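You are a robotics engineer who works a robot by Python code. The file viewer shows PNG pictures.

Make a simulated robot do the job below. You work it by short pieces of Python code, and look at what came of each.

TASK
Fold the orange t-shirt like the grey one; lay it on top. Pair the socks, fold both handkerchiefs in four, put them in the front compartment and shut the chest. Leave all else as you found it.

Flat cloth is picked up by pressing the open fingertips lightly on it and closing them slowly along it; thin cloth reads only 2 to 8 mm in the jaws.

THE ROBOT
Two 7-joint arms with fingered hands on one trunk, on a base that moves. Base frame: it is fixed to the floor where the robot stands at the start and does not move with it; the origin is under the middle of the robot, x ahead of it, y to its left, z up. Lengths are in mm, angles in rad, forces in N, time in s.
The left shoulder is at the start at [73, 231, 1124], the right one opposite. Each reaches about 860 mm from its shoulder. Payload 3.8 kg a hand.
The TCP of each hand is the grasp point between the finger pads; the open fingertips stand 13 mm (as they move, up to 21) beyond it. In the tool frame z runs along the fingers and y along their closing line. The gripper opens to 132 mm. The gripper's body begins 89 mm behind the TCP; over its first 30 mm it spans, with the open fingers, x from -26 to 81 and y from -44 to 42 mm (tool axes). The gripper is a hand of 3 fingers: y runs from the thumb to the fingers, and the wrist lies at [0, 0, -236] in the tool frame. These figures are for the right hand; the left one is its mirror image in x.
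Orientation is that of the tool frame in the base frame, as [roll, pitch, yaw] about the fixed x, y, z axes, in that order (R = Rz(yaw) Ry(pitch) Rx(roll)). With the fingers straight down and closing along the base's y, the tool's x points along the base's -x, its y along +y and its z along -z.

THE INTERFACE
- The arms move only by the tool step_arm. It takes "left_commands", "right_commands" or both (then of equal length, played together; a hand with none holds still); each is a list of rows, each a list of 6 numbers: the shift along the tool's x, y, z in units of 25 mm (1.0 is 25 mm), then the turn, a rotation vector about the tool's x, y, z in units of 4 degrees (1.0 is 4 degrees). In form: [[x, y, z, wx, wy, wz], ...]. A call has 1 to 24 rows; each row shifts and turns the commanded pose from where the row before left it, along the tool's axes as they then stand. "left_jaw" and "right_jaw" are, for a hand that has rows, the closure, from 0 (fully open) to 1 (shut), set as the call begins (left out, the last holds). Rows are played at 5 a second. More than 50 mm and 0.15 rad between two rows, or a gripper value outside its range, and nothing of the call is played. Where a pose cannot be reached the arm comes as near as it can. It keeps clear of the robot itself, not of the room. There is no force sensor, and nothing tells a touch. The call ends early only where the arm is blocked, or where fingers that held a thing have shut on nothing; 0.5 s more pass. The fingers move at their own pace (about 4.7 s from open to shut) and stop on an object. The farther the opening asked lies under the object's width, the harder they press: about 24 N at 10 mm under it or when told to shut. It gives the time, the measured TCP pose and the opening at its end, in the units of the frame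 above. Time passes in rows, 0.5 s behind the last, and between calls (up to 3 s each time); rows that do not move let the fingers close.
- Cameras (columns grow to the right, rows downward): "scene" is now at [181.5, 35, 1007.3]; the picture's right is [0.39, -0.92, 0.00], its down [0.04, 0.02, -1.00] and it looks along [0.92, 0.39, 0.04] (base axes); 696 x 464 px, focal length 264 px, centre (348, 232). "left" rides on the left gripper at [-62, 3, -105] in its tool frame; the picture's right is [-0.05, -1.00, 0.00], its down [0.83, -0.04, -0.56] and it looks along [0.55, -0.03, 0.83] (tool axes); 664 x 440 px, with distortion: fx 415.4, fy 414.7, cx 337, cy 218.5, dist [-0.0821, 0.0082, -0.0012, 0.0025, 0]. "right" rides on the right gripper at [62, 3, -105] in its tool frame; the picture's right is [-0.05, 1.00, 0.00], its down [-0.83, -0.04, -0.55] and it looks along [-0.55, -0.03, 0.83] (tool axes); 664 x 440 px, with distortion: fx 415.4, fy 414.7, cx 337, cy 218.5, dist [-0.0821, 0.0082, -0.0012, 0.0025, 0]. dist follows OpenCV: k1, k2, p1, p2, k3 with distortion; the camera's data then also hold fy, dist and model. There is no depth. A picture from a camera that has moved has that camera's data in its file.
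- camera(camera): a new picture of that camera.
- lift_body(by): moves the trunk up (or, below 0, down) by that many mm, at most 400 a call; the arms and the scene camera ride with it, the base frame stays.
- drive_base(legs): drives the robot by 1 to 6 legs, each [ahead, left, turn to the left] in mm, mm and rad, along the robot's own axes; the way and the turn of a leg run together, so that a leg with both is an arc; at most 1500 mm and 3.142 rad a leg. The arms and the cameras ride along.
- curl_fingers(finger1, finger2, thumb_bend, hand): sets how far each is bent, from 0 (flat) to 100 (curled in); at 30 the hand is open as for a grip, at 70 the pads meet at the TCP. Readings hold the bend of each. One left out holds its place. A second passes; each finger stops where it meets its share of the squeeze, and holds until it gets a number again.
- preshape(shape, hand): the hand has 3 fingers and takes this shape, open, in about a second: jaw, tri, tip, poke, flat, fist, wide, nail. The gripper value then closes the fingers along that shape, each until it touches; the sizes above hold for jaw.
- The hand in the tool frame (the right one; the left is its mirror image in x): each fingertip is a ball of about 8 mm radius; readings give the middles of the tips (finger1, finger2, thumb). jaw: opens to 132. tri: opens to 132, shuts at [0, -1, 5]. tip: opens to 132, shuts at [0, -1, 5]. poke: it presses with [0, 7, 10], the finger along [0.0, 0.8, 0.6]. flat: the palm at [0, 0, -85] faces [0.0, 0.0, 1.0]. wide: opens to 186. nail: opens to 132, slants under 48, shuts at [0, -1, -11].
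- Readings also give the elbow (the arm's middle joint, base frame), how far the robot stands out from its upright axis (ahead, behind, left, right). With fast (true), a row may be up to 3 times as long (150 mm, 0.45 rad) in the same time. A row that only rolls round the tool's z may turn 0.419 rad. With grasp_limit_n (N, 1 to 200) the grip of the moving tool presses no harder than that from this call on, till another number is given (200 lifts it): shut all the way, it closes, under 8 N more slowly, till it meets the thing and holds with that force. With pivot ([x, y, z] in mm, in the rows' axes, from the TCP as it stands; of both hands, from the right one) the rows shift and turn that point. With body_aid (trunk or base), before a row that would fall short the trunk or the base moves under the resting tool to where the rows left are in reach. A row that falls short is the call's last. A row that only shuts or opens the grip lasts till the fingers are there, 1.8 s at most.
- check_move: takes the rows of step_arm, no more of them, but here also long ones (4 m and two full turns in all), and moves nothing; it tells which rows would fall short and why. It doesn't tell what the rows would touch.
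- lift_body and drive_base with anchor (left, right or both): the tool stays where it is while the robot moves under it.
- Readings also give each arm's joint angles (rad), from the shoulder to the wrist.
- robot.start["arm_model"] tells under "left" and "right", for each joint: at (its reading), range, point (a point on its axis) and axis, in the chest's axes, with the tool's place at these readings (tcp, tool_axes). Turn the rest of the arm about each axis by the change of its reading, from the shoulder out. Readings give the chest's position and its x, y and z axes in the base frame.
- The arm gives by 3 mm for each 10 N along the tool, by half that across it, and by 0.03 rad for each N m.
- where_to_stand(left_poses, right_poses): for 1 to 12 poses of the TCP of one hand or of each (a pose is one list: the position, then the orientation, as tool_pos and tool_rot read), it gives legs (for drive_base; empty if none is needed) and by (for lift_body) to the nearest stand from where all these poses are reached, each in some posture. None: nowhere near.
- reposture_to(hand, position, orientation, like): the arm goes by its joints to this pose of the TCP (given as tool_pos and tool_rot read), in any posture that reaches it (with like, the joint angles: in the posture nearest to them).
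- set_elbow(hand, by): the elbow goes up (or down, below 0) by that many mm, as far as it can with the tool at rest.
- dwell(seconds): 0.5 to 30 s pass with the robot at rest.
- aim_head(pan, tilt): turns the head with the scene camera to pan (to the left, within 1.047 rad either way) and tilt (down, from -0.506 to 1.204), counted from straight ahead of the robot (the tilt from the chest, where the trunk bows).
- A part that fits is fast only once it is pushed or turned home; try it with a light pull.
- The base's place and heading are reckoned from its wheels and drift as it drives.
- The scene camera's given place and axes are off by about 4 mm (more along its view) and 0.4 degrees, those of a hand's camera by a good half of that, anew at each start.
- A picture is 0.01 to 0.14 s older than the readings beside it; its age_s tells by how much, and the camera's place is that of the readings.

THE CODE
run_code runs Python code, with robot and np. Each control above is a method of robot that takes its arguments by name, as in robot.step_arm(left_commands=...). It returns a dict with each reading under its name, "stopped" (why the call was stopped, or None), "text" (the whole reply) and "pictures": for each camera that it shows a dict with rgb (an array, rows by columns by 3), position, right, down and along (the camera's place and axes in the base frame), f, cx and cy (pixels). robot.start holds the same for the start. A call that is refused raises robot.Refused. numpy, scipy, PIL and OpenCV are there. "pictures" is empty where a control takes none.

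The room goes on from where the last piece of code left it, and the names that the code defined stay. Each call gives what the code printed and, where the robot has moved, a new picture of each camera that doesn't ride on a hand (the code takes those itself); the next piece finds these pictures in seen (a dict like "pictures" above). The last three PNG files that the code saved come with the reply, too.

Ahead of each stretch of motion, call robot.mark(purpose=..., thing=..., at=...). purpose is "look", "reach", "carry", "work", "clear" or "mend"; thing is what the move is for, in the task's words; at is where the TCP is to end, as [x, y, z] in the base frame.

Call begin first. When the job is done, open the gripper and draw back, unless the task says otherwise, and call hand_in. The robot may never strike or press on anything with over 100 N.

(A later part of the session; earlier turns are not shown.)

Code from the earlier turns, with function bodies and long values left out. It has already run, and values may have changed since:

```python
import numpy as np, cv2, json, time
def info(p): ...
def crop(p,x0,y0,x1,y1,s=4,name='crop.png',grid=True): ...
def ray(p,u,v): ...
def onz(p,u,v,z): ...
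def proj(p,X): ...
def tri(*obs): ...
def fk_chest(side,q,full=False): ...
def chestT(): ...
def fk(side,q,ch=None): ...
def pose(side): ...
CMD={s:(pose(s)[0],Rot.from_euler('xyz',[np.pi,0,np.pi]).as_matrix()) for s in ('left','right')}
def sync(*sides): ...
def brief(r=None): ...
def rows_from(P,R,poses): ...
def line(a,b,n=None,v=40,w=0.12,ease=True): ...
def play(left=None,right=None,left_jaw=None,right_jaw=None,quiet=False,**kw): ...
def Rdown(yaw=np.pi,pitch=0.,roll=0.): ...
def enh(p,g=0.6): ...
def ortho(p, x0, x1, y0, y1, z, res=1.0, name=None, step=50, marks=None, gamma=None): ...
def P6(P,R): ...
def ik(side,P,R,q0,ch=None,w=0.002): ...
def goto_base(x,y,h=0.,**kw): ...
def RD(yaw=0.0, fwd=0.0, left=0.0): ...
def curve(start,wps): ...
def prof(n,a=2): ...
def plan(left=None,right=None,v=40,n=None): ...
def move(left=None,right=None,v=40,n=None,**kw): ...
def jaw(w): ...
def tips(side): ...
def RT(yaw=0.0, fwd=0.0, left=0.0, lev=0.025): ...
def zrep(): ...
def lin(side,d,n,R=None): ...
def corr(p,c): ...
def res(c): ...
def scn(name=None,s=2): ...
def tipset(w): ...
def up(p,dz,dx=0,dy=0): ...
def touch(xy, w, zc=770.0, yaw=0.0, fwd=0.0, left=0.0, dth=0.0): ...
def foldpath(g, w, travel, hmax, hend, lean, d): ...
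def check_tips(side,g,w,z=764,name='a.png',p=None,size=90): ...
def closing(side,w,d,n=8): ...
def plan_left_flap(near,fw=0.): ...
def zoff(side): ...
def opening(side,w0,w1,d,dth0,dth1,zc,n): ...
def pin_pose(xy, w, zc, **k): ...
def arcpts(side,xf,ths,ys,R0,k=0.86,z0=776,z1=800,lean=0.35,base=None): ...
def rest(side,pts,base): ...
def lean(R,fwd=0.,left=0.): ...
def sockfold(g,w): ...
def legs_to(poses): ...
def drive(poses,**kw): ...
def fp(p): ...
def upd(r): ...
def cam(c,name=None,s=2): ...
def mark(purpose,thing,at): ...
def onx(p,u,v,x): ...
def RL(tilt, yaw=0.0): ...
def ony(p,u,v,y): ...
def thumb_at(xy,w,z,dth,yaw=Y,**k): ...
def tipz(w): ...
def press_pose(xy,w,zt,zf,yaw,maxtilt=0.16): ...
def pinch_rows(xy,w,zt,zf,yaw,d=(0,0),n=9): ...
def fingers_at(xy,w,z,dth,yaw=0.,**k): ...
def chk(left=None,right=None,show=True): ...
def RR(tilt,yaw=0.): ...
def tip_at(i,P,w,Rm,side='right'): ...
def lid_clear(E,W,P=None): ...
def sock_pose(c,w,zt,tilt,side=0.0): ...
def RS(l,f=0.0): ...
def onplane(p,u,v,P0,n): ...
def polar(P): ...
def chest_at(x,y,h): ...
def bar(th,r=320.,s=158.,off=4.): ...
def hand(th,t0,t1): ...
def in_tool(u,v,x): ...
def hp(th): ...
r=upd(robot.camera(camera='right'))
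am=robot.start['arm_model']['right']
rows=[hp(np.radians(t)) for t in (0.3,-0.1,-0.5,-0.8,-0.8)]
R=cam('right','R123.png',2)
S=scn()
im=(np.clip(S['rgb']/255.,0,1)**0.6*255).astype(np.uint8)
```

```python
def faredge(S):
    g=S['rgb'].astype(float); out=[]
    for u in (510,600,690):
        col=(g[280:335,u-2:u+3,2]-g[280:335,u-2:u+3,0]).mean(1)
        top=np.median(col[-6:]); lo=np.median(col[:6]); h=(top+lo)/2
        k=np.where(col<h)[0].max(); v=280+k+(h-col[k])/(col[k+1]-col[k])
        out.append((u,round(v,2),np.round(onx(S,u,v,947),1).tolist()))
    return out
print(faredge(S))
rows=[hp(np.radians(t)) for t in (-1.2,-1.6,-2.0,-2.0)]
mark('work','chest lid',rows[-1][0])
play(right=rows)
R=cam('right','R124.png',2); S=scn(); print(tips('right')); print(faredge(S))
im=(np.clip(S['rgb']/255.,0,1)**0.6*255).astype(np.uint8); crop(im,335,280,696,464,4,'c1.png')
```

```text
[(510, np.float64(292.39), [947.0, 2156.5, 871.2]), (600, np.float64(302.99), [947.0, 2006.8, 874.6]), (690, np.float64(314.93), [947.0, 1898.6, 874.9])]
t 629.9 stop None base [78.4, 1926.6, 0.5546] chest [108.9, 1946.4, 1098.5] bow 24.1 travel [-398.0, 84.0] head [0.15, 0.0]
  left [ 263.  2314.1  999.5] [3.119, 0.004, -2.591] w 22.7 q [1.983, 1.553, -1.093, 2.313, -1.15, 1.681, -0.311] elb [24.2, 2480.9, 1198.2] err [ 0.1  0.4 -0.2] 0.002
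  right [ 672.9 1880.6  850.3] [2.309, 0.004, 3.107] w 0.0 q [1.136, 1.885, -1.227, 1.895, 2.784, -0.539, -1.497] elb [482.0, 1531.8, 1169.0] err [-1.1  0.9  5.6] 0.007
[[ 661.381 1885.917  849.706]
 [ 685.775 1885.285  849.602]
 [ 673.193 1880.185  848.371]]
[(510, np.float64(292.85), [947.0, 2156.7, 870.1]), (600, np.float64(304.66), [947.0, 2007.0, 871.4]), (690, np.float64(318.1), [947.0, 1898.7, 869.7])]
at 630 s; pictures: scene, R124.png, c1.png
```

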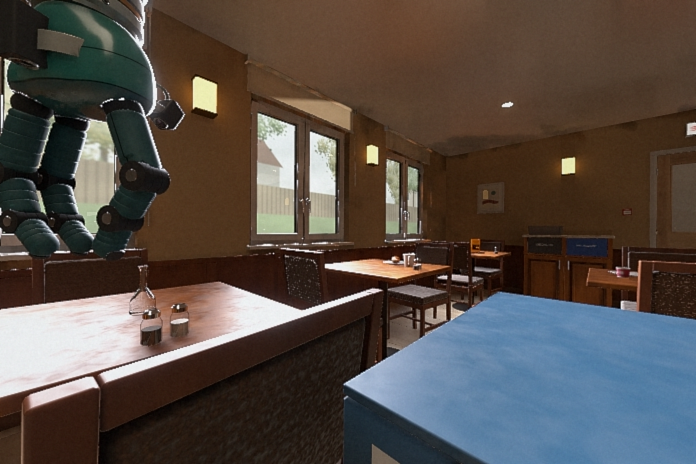

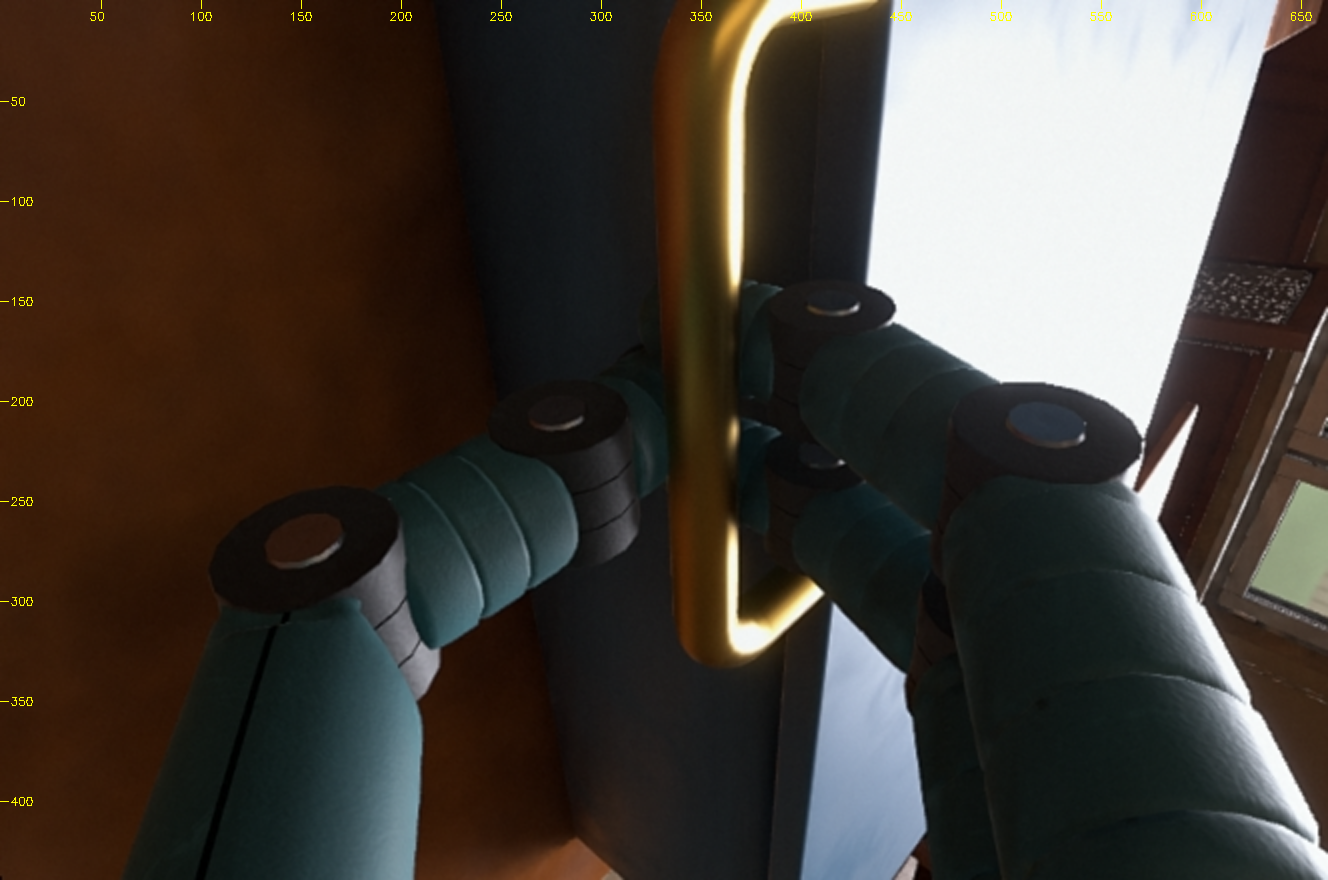

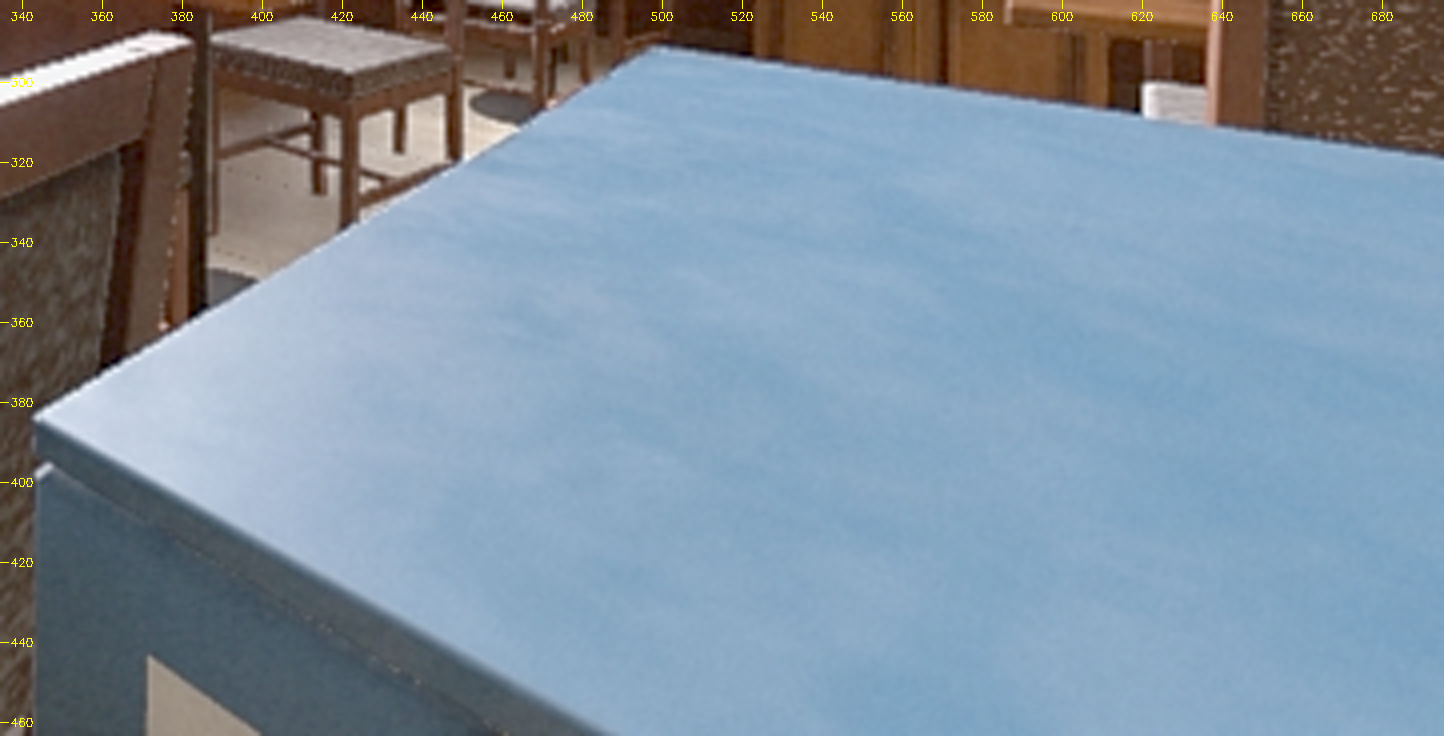

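```python
rows=[hp(np.radians(t)) for t in (-2.35,-2.7,-2.7)]
mark('work','chest lid',rows[-1][0])
play(right=rows)
R=cam('right'); S=scn(); print(tips('right')); print(faredge(S))
im=(np.clip(S['rgb']/255.,0,1)**0.5*255).astype(np.uint8); crop(im,335,370,520,464,7,'c1.png')
im=(np.clip(R['rgb']/255.,0,1)**0.5*255).astype(np.uint8); crop(im,300,0,480,440,3,'c2.png')
```

```text
t 630.8 stop None base [78.4, 1926.6, 0.5546] chest [108.8, 1946.2, 1098.5] bow 24.1 travel [-398.0, 84.0] head [0.15, 0.0]
  left [ 262.9 2313.9  999.6] [3.119, 0.004, -2.592] w 22.7 q [1.983, 1.553, -1.093, 2.313, -1.15, 1.681, -0.311] elb [24.2, 2480.9, 1198.2] err [ 0.   0.2 -0.1] 0.002
  right [ 672.8 1880.7  847.5] [2.309, 0.005, 3.105] w 0.0 q [1.131, 1.878, -1.229, 1.892, 2.786, -0.532, -1.504] elb [483.0, 1531.9, 1167.1] err [-1.2  0.9  6.7] 0.006
[[ 661.293 1886.04   846.895]
 [ 685.685 1885.359  846.815]
 [ 672.212 1880.748  845.445]]
[(510, np.float64(293.09), [947.0, 2156.4, 869.8]), (600, np.float64(305.26), [947.0, 2006.7, 870.4]), (690, np.float64(319.03), [947.0, 1898.4, 868.2])]
at 631 s; pictures: scene, c1.png, c2.png
```

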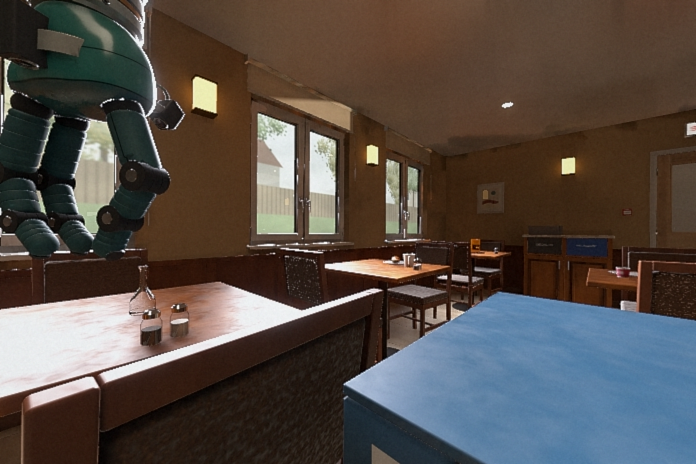

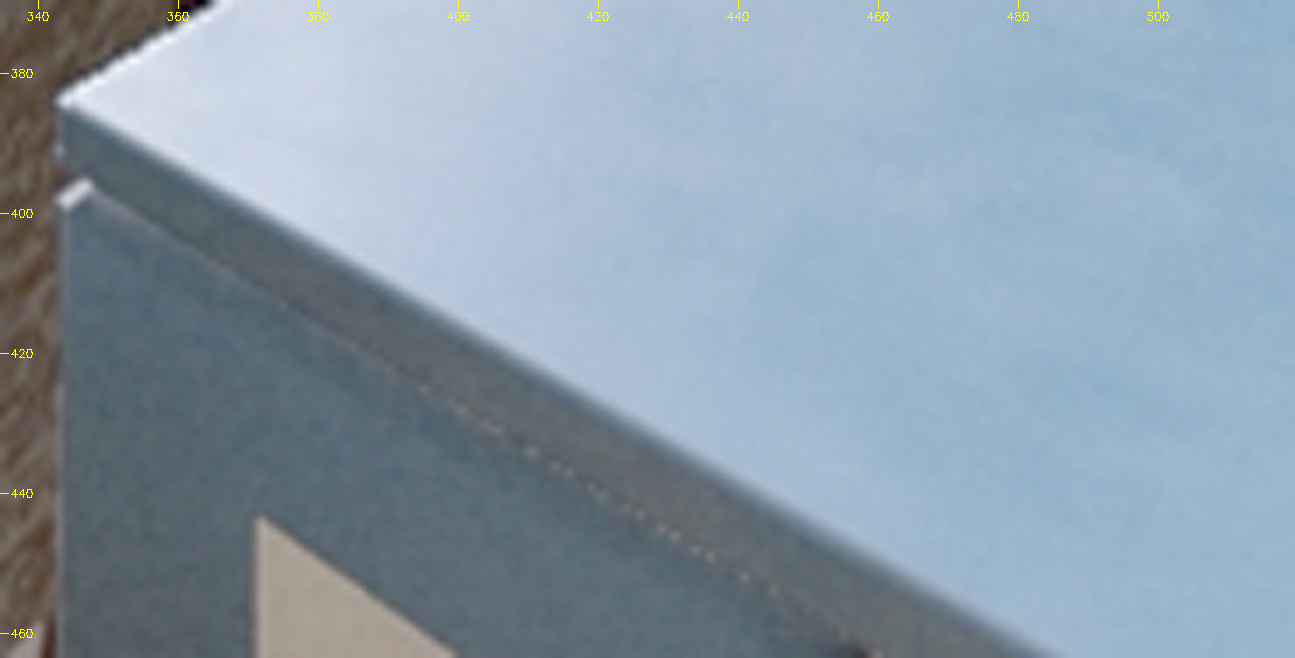

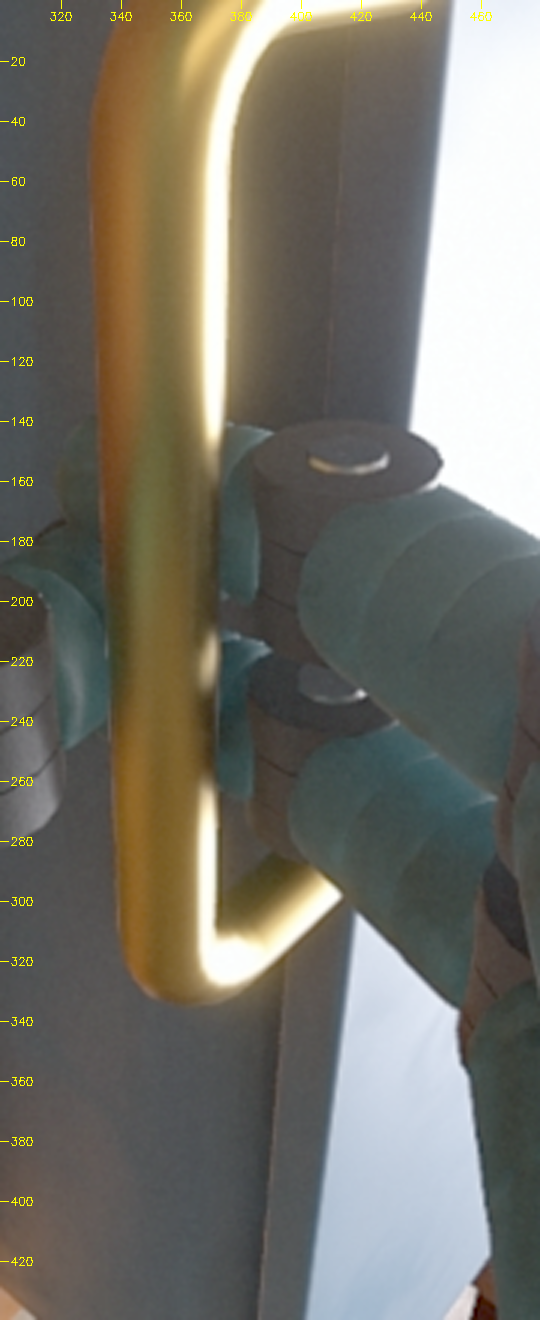

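```python
Rm=hand(0,0.55,0.8); zt=Rm[:,2]
P0=CMD['right'][0]; P1=np.array([673.5,1879.5,852.0])
rows=[(P0+(P1-P0)*k,Rm) for k in (0.3,0.6,0.85,1,1)]
mark('clear','chest lid handle',P1-zt*40)
play(right=rows,right_jaw=jaw(23),grasp_limit_n=200)
R=cam('right','R125.png',1); S=scn(); print(tips('right')); print(faredge(S))
```

```text
t 632.6 stop None base [78.4, 1926.6, 0.5546] chest [108.9, 1945.7, 1098.4] bow 24.1 travel [-398.0, 84.0] head [0.15, 0.0]
  left [ 262.7 2313.3 1000. ] [3.117, 0.004, -2.592] w 22.7 q [1.983, 1.553, -1.093, 2.313, -1.15, 1.681, -0.311] elb [24.2, 2480.9, 1198.2] err [-0.2 -0.4  0.3] 0.001
  right [ 674.  1878.   852.3] [2.314, -0.0, 3.105] w 23.0 q [1.136, 1.888, -1.222, 1.888, 2.772, -0.553, -1.48] elb [481.0, 1531.0, 1170.1] err [ 0.5 -1.5  0.3] 0.004
[[ 663.135 1895.376  862.924]
 [ 685.715 1894.398  862.918]
 [ 673.2   1867.208  835.212]]
[(510, np.float64(293.11), [947.0, 2156.0, 869.8]), (600, np.float64(305.23), [947.0, 2006.3, 870.4]), (690, np.float64(319.02), [947.0, 1898.0, 868.2])]
at 633 s; pictures: scene, R125.png
```

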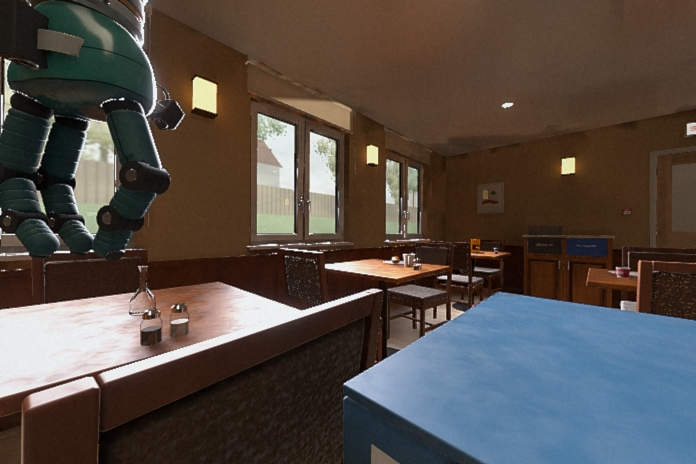

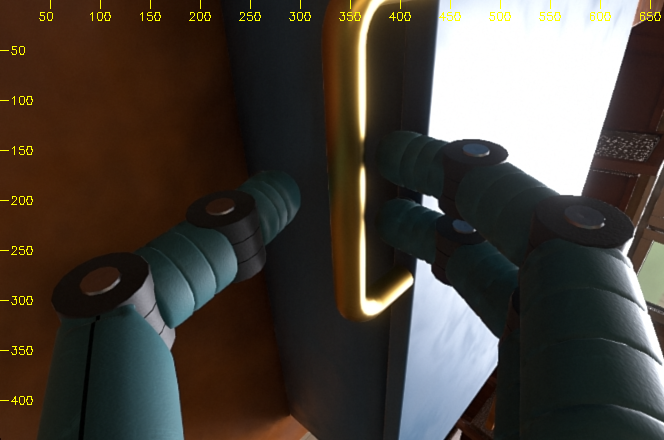

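```python
A=(P1-zt*42,Rm); B=(np.array([640.,1835.,1010.]),hand(np.radians(60),0.55,0.8))
mark('clear','chest lid handle',B[0])
r1=[(P1-zt*d,Rm) for d in (6,16,29,42)]
r2=line(A,B,6)
if chk(right=r1+list(r2)):
    play(right=r1,quiet=True)
    play(right=list(r2)+[B]*3,left=[CMD['left']],right_jaw=jaw(90),left_jaw=jaw(90))
R=cam('right','R126.png',2); S=scn('S126.png'); print(faredge(S))
```

```text
every row is in reach
t 635.8 stop None base [78.4, 1926.6, 0.5546] chest [109.0, 1945.7, 1098.2] bow 24.1 travel [-398.0, 84.0] head [0.15, 0.0]
  left [ 262.7 2313.3 1000. ] [3.117, 0.004, -2.592] w 89.6 q [1.983, 1.553, -1.093, 2.313, -1.148, 1.681, -0.311] elb [24.2, 2480.9, 1198.2] err [-0.2 -0.4  0.3] 0.001
  right [ 639.7 1833.7 1010.2] [2.469, -0.002, 3.102] w 87.7 q [1.264, 2.239, -0.979, 1.995, 2.623, -0.929, -1.063] elb [399.0, 1511.1, 1250.1] err [-0.3 -1.3  0.2] 0.002
[(510, np.float64(292.86), [947.0, 2155.9, 870.1]), (600, np.float64(305.13), [947.0, 2006.2, 870.4]), (690, np.float64(318.8), [947.0, 1897.9, 868.3])]
at 636 s; pictures: scene, R126.png, S126.png
```

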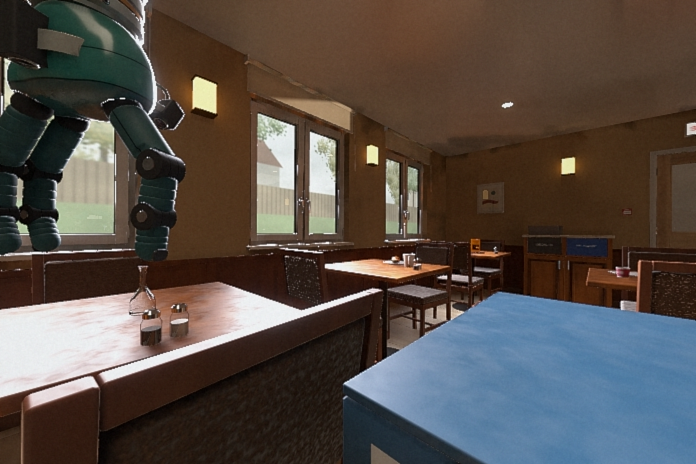

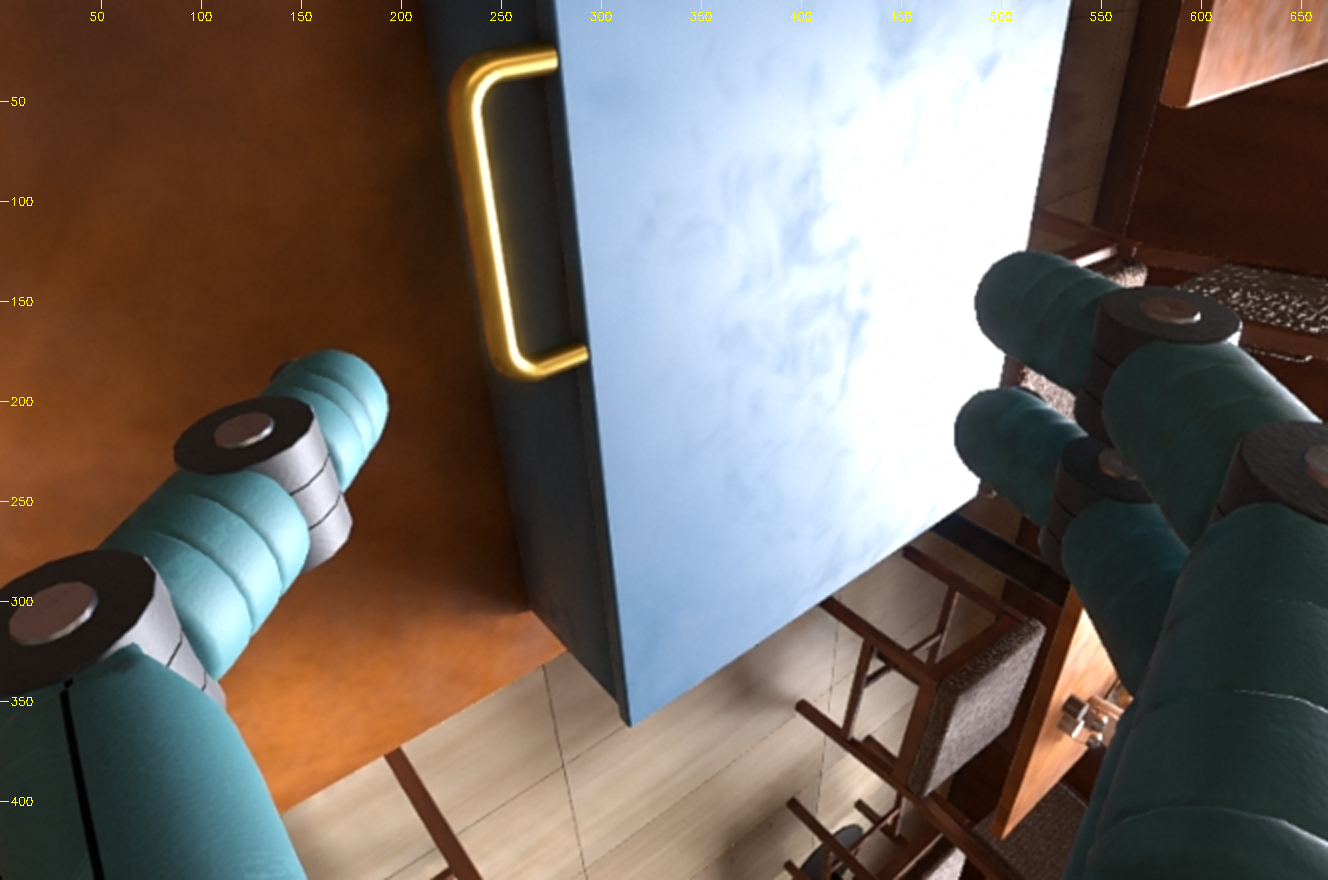

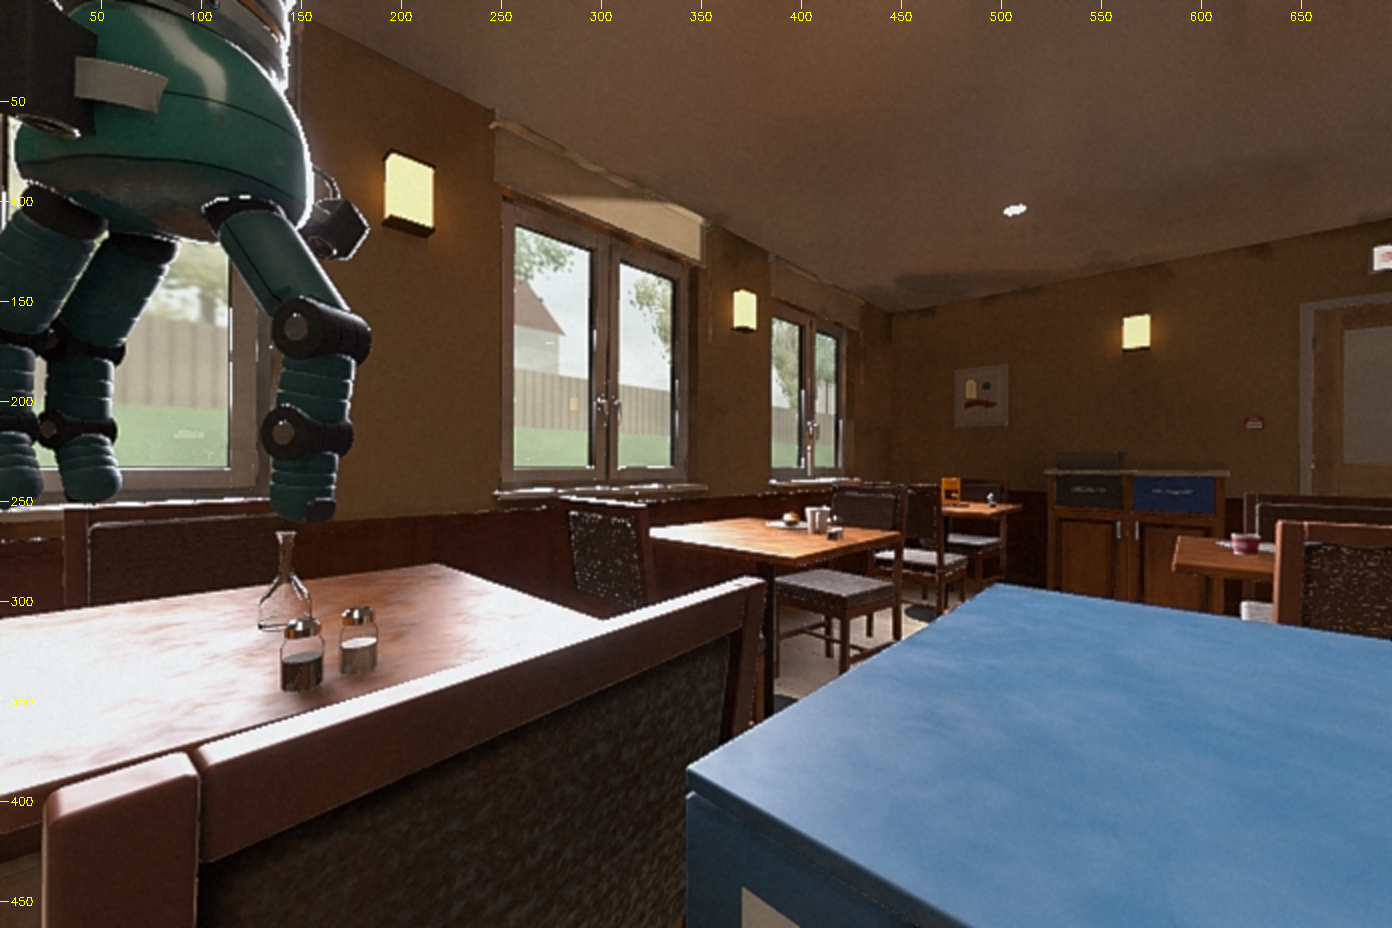

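Request:
hand_in()

```text
Handed in.
```

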